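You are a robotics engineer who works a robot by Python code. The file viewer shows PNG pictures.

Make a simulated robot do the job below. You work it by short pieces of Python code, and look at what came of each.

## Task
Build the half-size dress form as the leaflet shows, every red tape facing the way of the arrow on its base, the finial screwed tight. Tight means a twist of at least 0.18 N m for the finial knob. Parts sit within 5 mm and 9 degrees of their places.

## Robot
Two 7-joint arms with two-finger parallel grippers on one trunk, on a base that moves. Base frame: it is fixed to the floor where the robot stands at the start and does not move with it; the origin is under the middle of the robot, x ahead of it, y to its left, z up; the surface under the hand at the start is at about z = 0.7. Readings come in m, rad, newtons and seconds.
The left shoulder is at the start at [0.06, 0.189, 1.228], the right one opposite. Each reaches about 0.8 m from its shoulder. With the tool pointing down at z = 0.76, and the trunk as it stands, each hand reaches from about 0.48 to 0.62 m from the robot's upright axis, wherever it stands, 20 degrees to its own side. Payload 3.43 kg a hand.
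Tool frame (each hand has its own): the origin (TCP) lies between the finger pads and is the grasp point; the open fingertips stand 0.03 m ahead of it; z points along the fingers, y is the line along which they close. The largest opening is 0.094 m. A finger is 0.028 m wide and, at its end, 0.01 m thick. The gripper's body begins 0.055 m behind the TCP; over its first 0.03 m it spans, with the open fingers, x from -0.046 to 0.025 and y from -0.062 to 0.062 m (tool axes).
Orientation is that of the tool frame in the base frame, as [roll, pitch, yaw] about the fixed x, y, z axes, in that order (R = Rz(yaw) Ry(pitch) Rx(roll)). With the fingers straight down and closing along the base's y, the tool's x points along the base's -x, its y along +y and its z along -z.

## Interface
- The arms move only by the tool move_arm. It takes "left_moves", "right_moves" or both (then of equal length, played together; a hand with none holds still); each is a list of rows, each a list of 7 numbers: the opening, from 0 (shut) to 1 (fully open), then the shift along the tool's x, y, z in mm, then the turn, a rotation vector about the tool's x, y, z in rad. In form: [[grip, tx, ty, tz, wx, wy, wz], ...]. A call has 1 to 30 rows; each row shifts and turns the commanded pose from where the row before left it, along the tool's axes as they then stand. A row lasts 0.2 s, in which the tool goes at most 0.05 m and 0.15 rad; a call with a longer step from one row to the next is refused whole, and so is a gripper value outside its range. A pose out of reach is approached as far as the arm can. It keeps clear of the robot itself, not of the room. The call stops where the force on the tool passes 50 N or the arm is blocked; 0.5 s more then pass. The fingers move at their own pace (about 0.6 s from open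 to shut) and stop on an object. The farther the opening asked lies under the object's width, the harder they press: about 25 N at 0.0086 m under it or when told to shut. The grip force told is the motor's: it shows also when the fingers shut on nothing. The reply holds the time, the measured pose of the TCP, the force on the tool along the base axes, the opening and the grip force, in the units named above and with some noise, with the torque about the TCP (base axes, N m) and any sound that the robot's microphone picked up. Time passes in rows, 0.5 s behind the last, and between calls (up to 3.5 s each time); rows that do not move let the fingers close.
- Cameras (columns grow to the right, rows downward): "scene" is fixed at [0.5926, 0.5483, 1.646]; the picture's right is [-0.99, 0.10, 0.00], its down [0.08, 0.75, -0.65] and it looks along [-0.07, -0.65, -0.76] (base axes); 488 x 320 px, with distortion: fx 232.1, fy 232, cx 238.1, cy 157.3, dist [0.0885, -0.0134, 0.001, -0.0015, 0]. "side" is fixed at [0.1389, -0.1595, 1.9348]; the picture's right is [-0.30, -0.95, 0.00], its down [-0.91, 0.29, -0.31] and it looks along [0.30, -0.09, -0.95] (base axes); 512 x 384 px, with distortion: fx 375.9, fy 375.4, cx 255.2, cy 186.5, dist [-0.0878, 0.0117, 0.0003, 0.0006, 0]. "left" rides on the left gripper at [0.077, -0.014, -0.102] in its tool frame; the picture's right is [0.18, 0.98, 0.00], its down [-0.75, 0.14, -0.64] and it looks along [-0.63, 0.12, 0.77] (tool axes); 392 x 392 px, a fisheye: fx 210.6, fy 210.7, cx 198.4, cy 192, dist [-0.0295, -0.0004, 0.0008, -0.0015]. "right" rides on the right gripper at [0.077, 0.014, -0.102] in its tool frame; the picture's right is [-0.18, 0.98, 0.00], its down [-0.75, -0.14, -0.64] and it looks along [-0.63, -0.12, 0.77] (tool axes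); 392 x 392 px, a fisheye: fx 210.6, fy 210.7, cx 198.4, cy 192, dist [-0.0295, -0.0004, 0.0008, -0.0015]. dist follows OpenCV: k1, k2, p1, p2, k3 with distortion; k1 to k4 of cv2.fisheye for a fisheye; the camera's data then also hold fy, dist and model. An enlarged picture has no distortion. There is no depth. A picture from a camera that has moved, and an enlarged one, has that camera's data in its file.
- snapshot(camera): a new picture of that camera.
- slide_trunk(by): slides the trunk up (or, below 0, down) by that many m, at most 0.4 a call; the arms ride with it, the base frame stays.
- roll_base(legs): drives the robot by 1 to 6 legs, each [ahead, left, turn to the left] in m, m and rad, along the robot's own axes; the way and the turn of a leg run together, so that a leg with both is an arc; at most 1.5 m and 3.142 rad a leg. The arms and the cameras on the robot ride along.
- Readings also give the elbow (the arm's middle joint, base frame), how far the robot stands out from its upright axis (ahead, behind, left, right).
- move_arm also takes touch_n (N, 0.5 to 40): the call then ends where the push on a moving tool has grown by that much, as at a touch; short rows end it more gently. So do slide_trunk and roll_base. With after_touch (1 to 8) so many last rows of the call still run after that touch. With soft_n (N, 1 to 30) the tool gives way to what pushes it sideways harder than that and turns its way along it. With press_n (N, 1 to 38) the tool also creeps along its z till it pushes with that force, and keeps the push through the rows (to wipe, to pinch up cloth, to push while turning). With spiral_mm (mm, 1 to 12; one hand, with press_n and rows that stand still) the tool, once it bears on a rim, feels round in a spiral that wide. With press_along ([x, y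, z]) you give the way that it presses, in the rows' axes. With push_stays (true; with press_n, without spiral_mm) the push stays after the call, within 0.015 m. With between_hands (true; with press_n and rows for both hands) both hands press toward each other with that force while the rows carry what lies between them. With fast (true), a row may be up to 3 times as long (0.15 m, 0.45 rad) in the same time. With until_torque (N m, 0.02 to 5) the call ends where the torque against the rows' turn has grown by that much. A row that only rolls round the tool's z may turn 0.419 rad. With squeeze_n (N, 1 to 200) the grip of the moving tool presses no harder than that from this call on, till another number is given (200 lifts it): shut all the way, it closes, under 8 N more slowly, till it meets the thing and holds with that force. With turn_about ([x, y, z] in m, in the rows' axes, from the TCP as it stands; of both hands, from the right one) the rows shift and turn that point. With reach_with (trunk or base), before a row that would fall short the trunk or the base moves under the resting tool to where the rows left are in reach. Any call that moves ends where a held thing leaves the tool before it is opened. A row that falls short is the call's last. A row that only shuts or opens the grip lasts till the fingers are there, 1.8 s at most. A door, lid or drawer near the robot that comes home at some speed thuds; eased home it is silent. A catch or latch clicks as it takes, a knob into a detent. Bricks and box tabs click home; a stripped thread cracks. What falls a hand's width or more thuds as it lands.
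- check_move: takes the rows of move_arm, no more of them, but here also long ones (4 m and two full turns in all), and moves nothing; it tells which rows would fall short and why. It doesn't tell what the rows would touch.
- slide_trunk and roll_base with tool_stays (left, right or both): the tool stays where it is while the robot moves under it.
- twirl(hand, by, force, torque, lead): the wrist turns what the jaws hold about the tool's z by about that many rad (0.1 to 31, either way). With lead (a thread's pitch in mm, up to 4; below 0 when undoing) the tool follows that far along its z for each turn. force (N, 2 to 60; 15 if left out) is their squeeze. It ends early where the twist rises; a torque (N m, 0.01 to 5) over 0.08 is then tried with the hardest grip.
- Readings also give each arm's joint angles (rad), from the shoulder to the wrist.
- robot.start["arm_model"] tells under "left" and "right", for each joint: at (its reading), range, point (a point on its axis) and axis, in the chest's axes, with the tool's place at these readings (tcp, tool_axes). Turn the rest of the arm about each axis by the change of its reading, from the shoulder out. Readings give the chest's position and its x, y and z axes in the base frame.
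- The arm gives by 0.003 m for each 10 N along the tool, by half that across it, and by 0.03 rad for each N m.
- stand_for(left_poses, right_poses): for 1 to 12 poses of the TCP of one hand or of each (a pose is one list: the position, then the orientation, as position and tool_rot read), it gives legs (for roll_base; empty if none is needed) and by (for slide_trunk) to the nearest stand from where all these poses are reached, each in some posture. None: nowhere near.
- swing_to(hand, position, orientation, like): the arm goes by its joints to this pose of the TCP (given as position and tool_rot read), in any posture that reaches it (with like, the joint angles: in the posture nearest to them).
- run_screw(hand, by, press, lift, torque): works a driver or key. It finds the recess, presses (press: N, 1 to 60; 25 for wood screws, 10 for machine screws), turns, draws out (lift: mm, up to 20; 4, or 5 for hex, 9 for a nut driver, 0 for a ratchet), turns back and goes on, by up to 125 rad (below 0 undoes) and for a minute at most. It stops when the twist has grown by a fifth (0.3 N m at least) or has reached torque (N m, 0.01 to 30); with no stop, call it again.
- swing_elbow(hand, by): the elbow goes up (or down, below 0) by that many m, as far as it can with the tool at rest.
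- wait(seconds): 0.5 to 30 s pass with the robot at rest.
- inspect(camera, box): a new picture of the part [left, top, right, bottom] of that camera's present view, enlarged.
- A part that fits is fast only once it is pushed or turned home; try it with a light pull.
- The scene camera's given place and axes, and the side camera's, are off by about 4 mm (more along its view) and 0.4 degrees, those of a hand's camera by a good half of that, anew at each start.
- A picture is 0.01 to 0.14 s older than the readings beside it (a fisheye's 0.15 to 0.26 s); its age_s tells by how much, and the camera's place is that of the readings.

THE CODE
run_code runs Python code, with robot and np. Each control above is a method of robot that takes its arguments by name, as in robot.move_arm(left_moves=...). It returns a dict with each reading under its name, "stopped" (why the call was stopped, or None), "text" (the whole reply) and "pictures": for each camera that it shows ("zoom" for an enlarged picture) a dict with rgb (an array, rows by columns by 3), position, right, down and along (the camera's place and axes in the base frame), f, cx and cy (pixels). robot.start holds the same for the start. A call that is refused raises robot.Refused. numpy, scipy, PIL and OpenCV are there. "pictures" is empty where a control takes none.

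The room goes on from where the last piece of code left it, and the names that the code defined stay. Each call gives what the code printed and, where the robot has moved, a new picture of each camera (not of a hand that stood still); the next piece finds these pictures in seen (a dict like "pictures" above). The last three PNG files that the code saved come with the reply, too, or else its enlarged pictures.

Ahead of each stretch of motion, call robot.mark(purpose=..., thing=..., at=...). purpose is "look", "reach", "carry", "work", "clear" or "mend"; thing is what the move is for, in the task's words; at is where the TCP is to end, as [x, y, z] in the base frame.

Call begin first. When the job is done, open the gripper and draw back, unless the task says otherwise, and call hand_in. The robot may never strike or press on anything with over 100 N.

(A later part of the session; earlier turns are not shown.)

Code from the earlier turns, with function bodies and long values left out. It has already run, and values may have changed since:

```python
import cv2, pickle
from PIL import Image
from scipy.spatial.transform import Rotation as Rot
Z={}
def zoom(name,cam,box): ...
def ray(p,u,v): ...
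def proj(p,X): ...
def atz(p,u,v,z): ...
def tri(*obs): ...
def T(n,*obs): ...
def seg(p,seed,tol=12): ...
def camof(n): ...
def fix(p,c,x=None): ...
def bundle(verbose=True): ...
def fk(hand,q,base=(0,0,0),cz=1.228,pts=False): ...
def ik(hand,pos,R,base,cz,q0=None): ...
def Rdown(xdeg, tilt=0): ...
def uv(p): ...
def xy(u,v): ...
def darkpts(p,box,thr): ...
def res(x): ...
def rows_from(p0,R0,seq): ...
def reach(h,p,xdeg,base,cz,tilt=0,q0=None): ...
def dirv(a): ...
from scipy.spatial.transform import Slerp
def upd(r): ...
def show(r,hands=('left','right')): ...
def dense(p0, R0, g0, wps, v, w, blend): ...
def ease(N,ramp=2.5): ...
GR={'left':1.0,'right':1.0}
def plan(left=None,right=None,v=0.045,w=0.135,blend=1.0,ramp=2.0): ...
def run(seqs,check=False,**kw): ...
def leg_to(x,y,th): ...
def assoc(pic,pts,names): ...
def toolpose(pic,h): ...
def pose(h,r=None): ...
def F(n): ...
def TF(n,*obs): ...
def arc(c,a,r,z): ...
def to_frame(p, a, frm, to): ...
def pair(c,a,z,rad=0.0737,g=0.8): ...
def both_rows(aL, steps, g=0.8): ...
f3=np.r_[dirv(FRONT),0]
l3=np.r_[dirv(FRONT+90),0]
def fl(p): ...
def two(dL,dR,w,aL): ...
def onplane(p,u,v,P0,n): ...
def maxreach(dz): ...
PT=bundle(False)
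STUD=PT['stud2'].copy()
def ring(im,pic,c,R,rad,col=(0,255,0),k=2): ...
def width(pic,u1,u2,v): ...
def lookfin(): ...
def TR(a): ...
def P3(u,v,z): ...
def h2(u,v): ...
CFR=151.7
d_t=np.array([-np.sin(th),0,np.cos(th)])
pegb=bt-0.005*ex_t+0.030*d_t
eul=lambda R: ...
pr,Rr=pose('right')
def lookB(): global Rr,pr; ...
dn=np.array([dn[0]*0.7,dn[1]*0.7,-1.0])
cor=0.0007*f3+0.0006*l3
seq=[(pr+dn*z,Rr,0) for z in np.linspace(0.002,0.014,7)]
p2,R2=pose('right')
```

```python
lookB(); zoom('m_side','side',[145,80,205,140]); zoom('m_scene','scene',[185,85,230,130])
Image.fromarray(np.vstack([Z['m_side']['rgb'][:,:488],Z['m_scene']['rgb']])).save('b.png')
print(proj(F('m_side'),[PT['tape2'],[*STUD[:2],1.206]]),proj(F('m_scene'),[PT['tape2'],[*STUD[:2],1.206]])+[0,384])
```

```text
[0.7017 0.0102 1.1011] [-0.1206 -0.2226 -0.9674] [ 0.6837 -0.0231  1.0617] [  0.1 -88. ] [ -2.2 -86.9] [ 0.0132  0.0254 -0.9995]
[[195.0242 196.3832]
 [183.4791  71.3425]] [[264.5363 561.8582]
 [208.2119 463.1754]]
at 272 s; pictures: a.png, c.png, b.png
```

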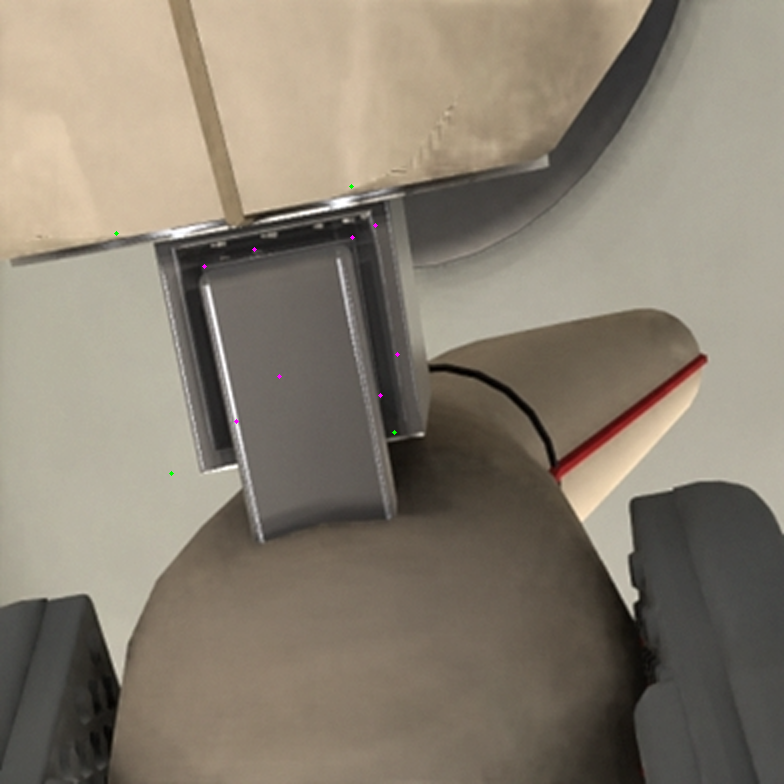

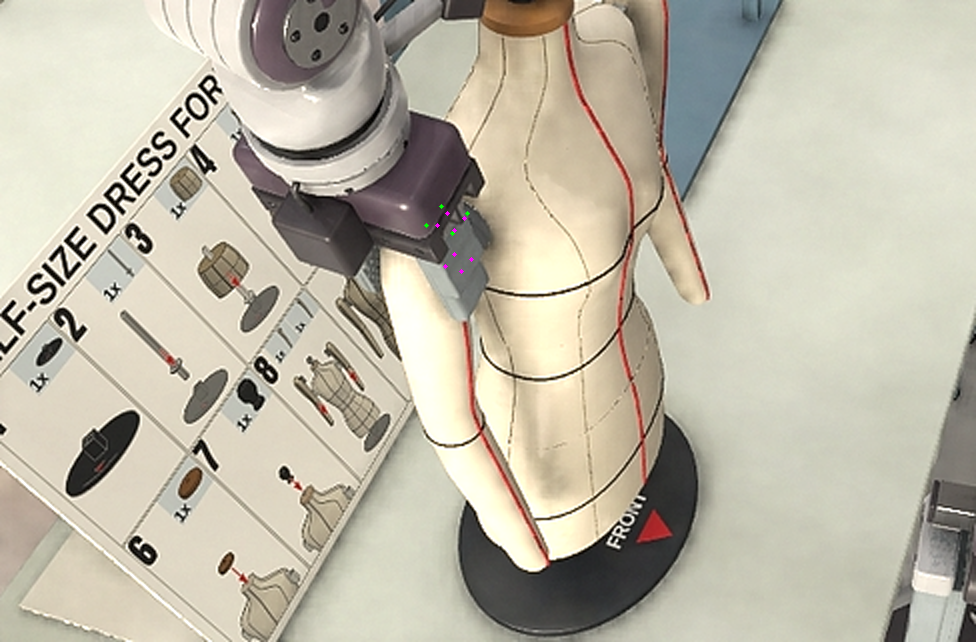

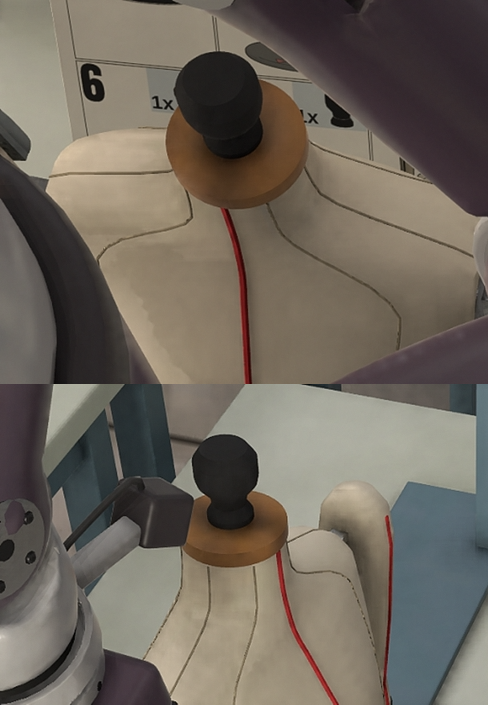

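```python
cur=pr+Rr@pegb; goal=cur-0.0085*l3+0.0002*f3+[0,0,-0.0017]
Rg=Rdown(CFR+90.5,-16.3); sl=Slerp([0,1],Rot.from_matrix([Rr,Rg])); seq=[]
for a in (0.1,0.3,0.5,0.7,0.9,1.0):
    R=sl(a).as_matrix(); seq.append((cur+(goal-cur)*a-R@pegb,R,0))
robot.mark(purpose="work",thing="dress form",at=[float(x) for x in seq[-1][0]])
r=run({'right':seq},touch_n=4)
```

```text
t 273.2 stopped: None
right [0.7066 0.0173 1.0952] xhead -117.9 z [-0.1349 -0.2565 -0.9571] F [0.9, -1.1, -0.7] T [-0.02, -0.02, -0.04] gap 0.042 24.2 q [-0.4   0.89  0.4   1.37 -0.13  0.77 -0.2 ]
  > right joints allow a turn about the tool's z of: [3.142, -2.793]
base [0.2929, -0.0864, 0.376] chest [0.2933, -0.0859, 1.4054]
at 273 s; pictures: scene, right, side
```

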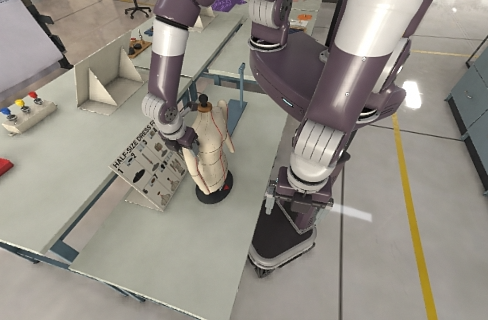

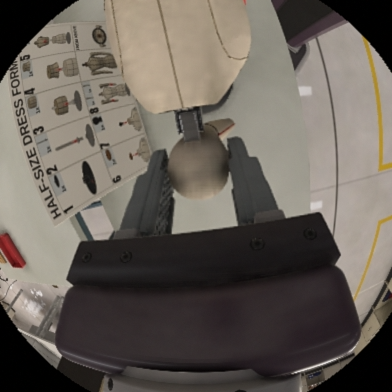

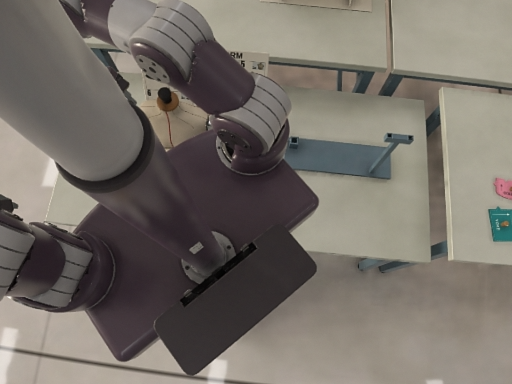

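```python
lookB(); zoom('m_side','side',[145,80,205,140]); zoom('m_scene','scene',[185,85,230,130])
Image.fromarray(np.vstack([Z['m_side']['rgb'][:,:488],Z['m_scene']['rgb']])).save('b.png')
print(proj(F('m_side'),[PT['tape2'],[*STUD[:2],1.206]]),proj(F('m_scene'),[PT['tape2'],[*STUD[:2],1.206]])+[0,384])
```

```text
[0.7071 0.0179 1.0964] [-0.1328 -0.2545 -0.958 ] [ 0.6888 -0.0168  1.0583] [ -1.5 -95.9] [ -2.2 -86.9] [-0.0018 -0.0066 -1.    ]
[[195.0242 196.3832]
 [183.4791  71.3425]] [[264.5363 561.8582]
 [208.2119 463.1754]]
at 273 s; pictures: a.png, c.png, b.png
```

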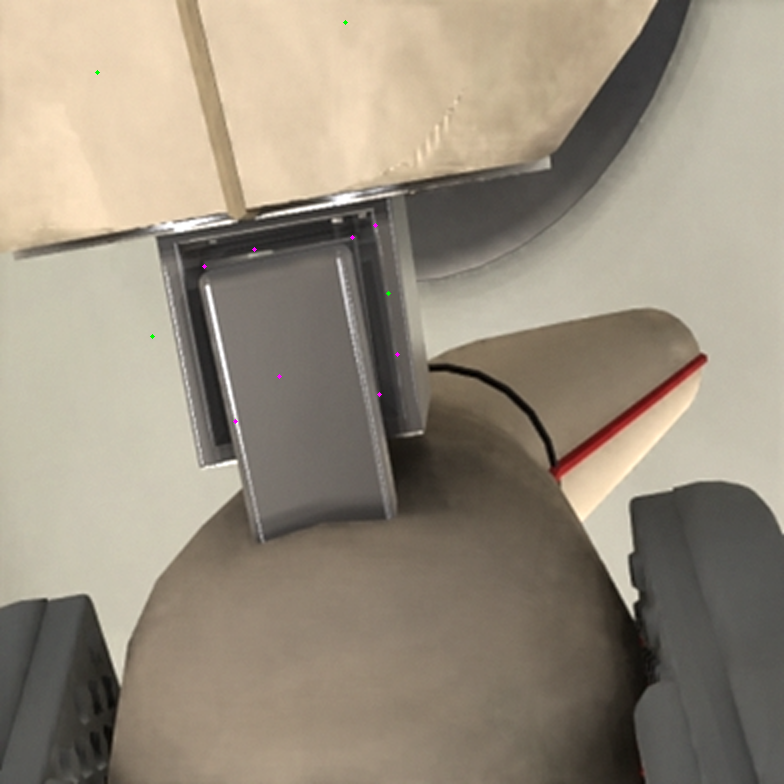

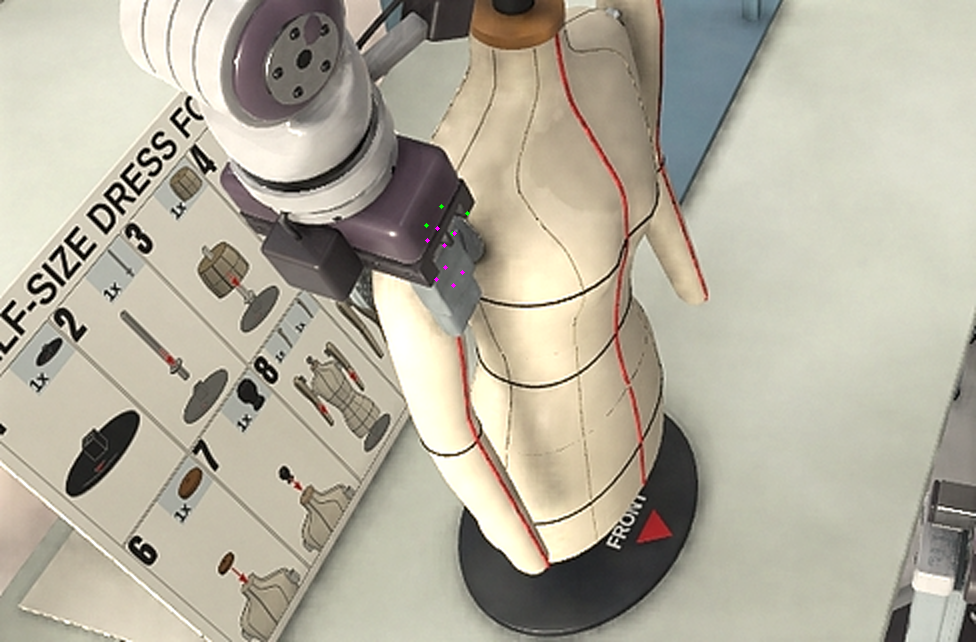

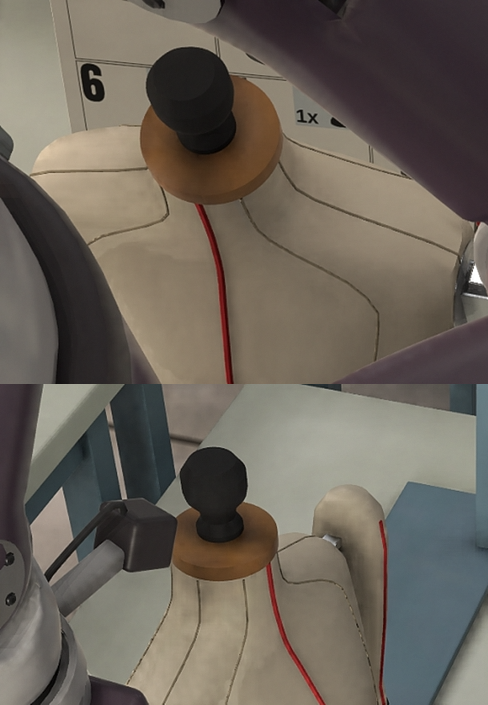

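```python
END=P3(0.56,0.36,1.25)
robot.mark(purpose="clear",thing="second arm",at=[float(x) for x in END])
r=upd(robot.move_arm(right_moves=[[0.7,0,0,0,0,0,0]])); GR['right']=0.7
pr,Rr=pose('right')
s=plan(right=[(pr+Rr@[-0.005,0,-0.055],Rdown(CFR+90.5,-12),0.8,0.022),(END,Rdown(CFR+90.5),1.0)],v=0.035); r=run(s,check=True)
if 'every row' in r['text']: r=run(s)
```

```text
9 rows: every row is in reach
t 275.9 stopped: None
right [0.6582 0.1042 1.2497] xhead -117.7 z [ 0.0004  0.0043 -1.    ] F [-0.8, 0.1, 0.9] T [0.04, -0.04, 0.01] gap 0.0929 0.0 q [-0.58  0.46  0.35  1.59  0.    0.74 -0.13]
  > right joints allow a turn about the tool's z of: [3.142, -2.793]
base [0.2929, -0.0864, 0.376] chest [0.2926, -0.086, 1.4054]
at 276 s; pictures: scene, right, side
```

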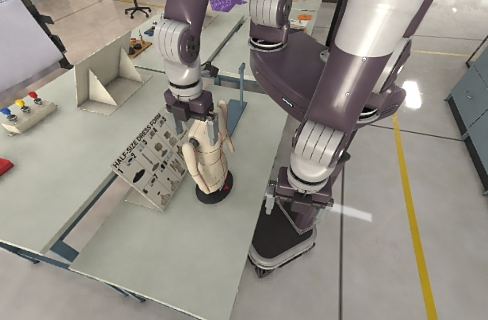

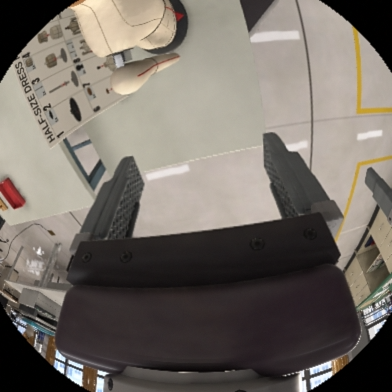

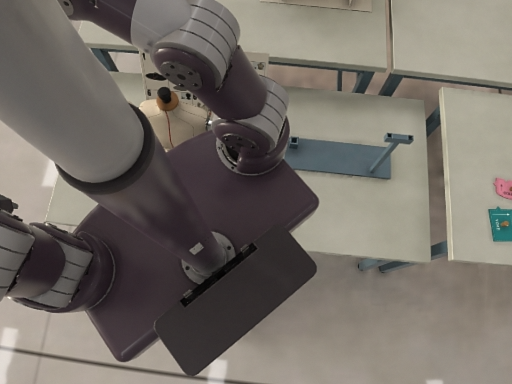

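```python
zoom('z_scene','scene',[160,85,260,212]); zoom('z_right','right',[90,0,300,160]); zoom('z2_scene','scene',[178,88,243,158])
for n,nm in [('z_scene','a'),('z_right','b'),('z2_scene','c')]:
    im=cv2.resize(Z[n]['rgb'],None,fx=2,fy=2,interpolation=cv2.INTER_CUBIC)
    for q in proj(F(n),[PT['tape2'],PT['atip'],[*STUD[:2],1.206],PT['sockB'],PT['sockA']]): cv2.circle(im,(int(q[0]*2+1),int(q[1]*2+1)),2,(0,255,0),-1)
    Image.fromarray(im).save(nm+'.png')
```

```text
at 276 s; pictures: a.png, b.png, c.png
```

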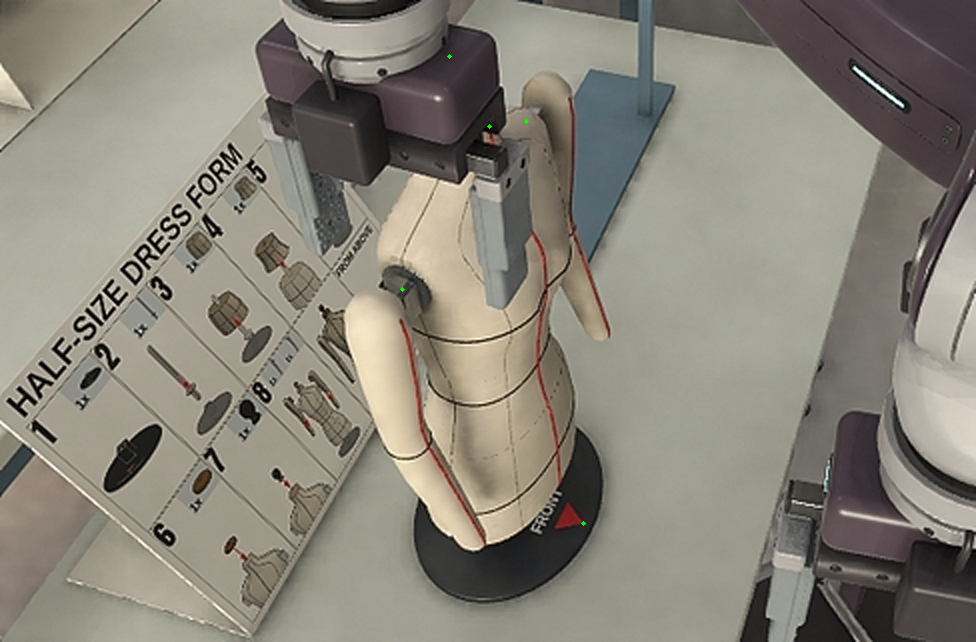

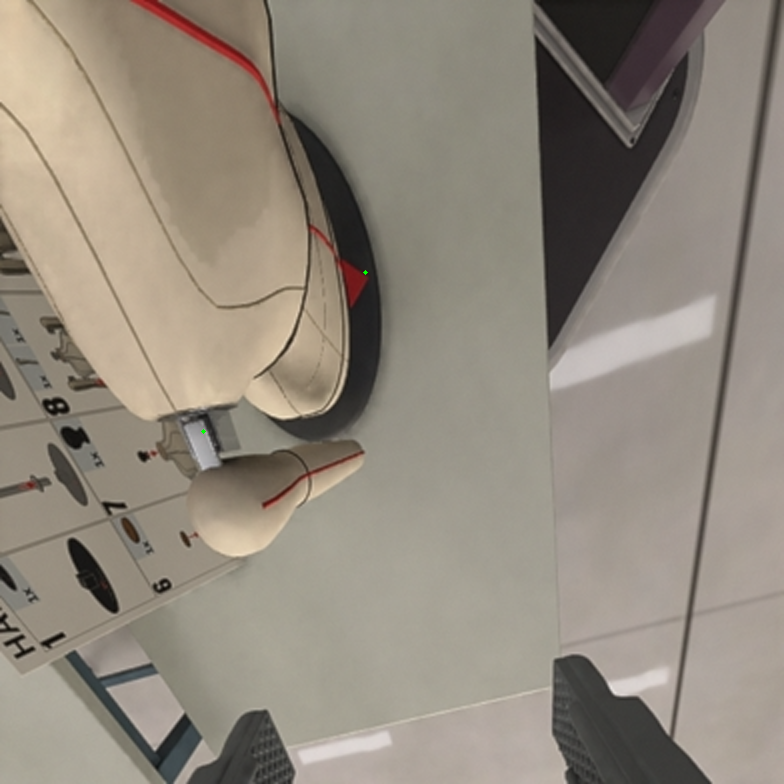

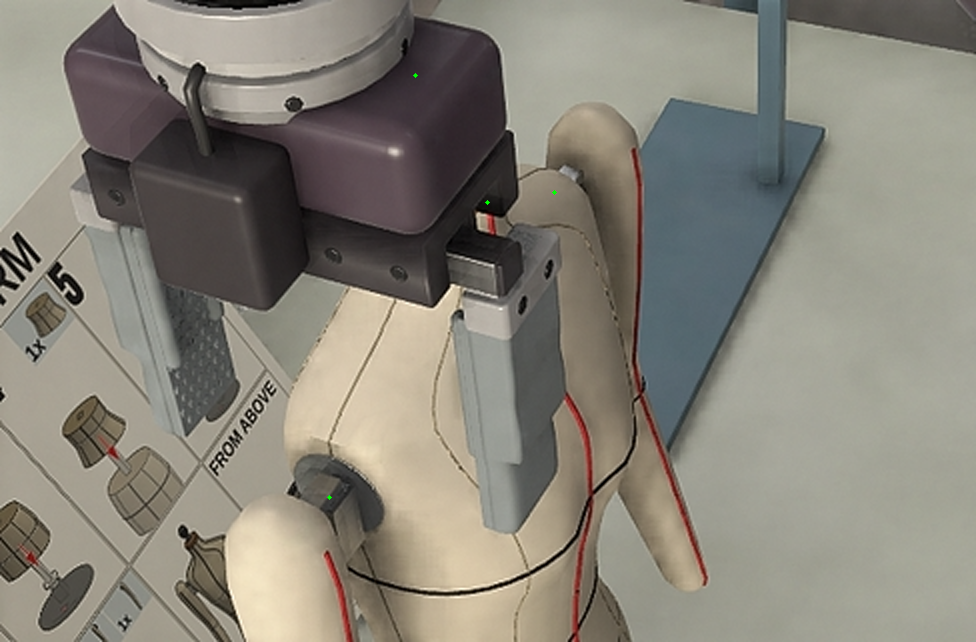

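```python
zoom('z_side','side',[140,78,220,148])
im=cv2.resize(Z['z_side']['rgb'],None,fx=2,fy=2,interpolation=cv2.INTER_CUBIC)
for q in proj(F('z_side'),[PT['tape2'],[*STUD[:2],1.206],PT['sockA']]): cv2.circle(im,(int(q[0]*2+1),int(q[1]*2+1)),3,(0,255,0),-1)
Image.fromarray(im).save('a.png'); print(Z['z_side']['f']*2/0.9/1000,'px per mm')
```

```text
4.462666666666667 px per mm
at 276 s; pictures: a.png
```

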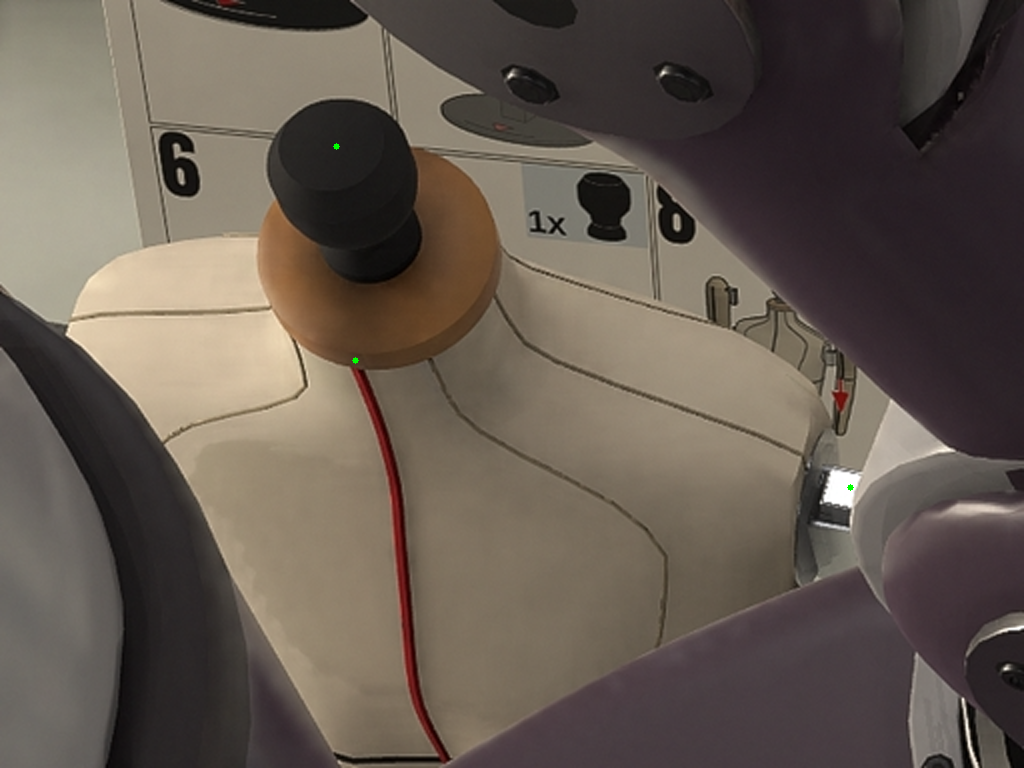

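Request:
hand_in()

```text
Handed in.
```

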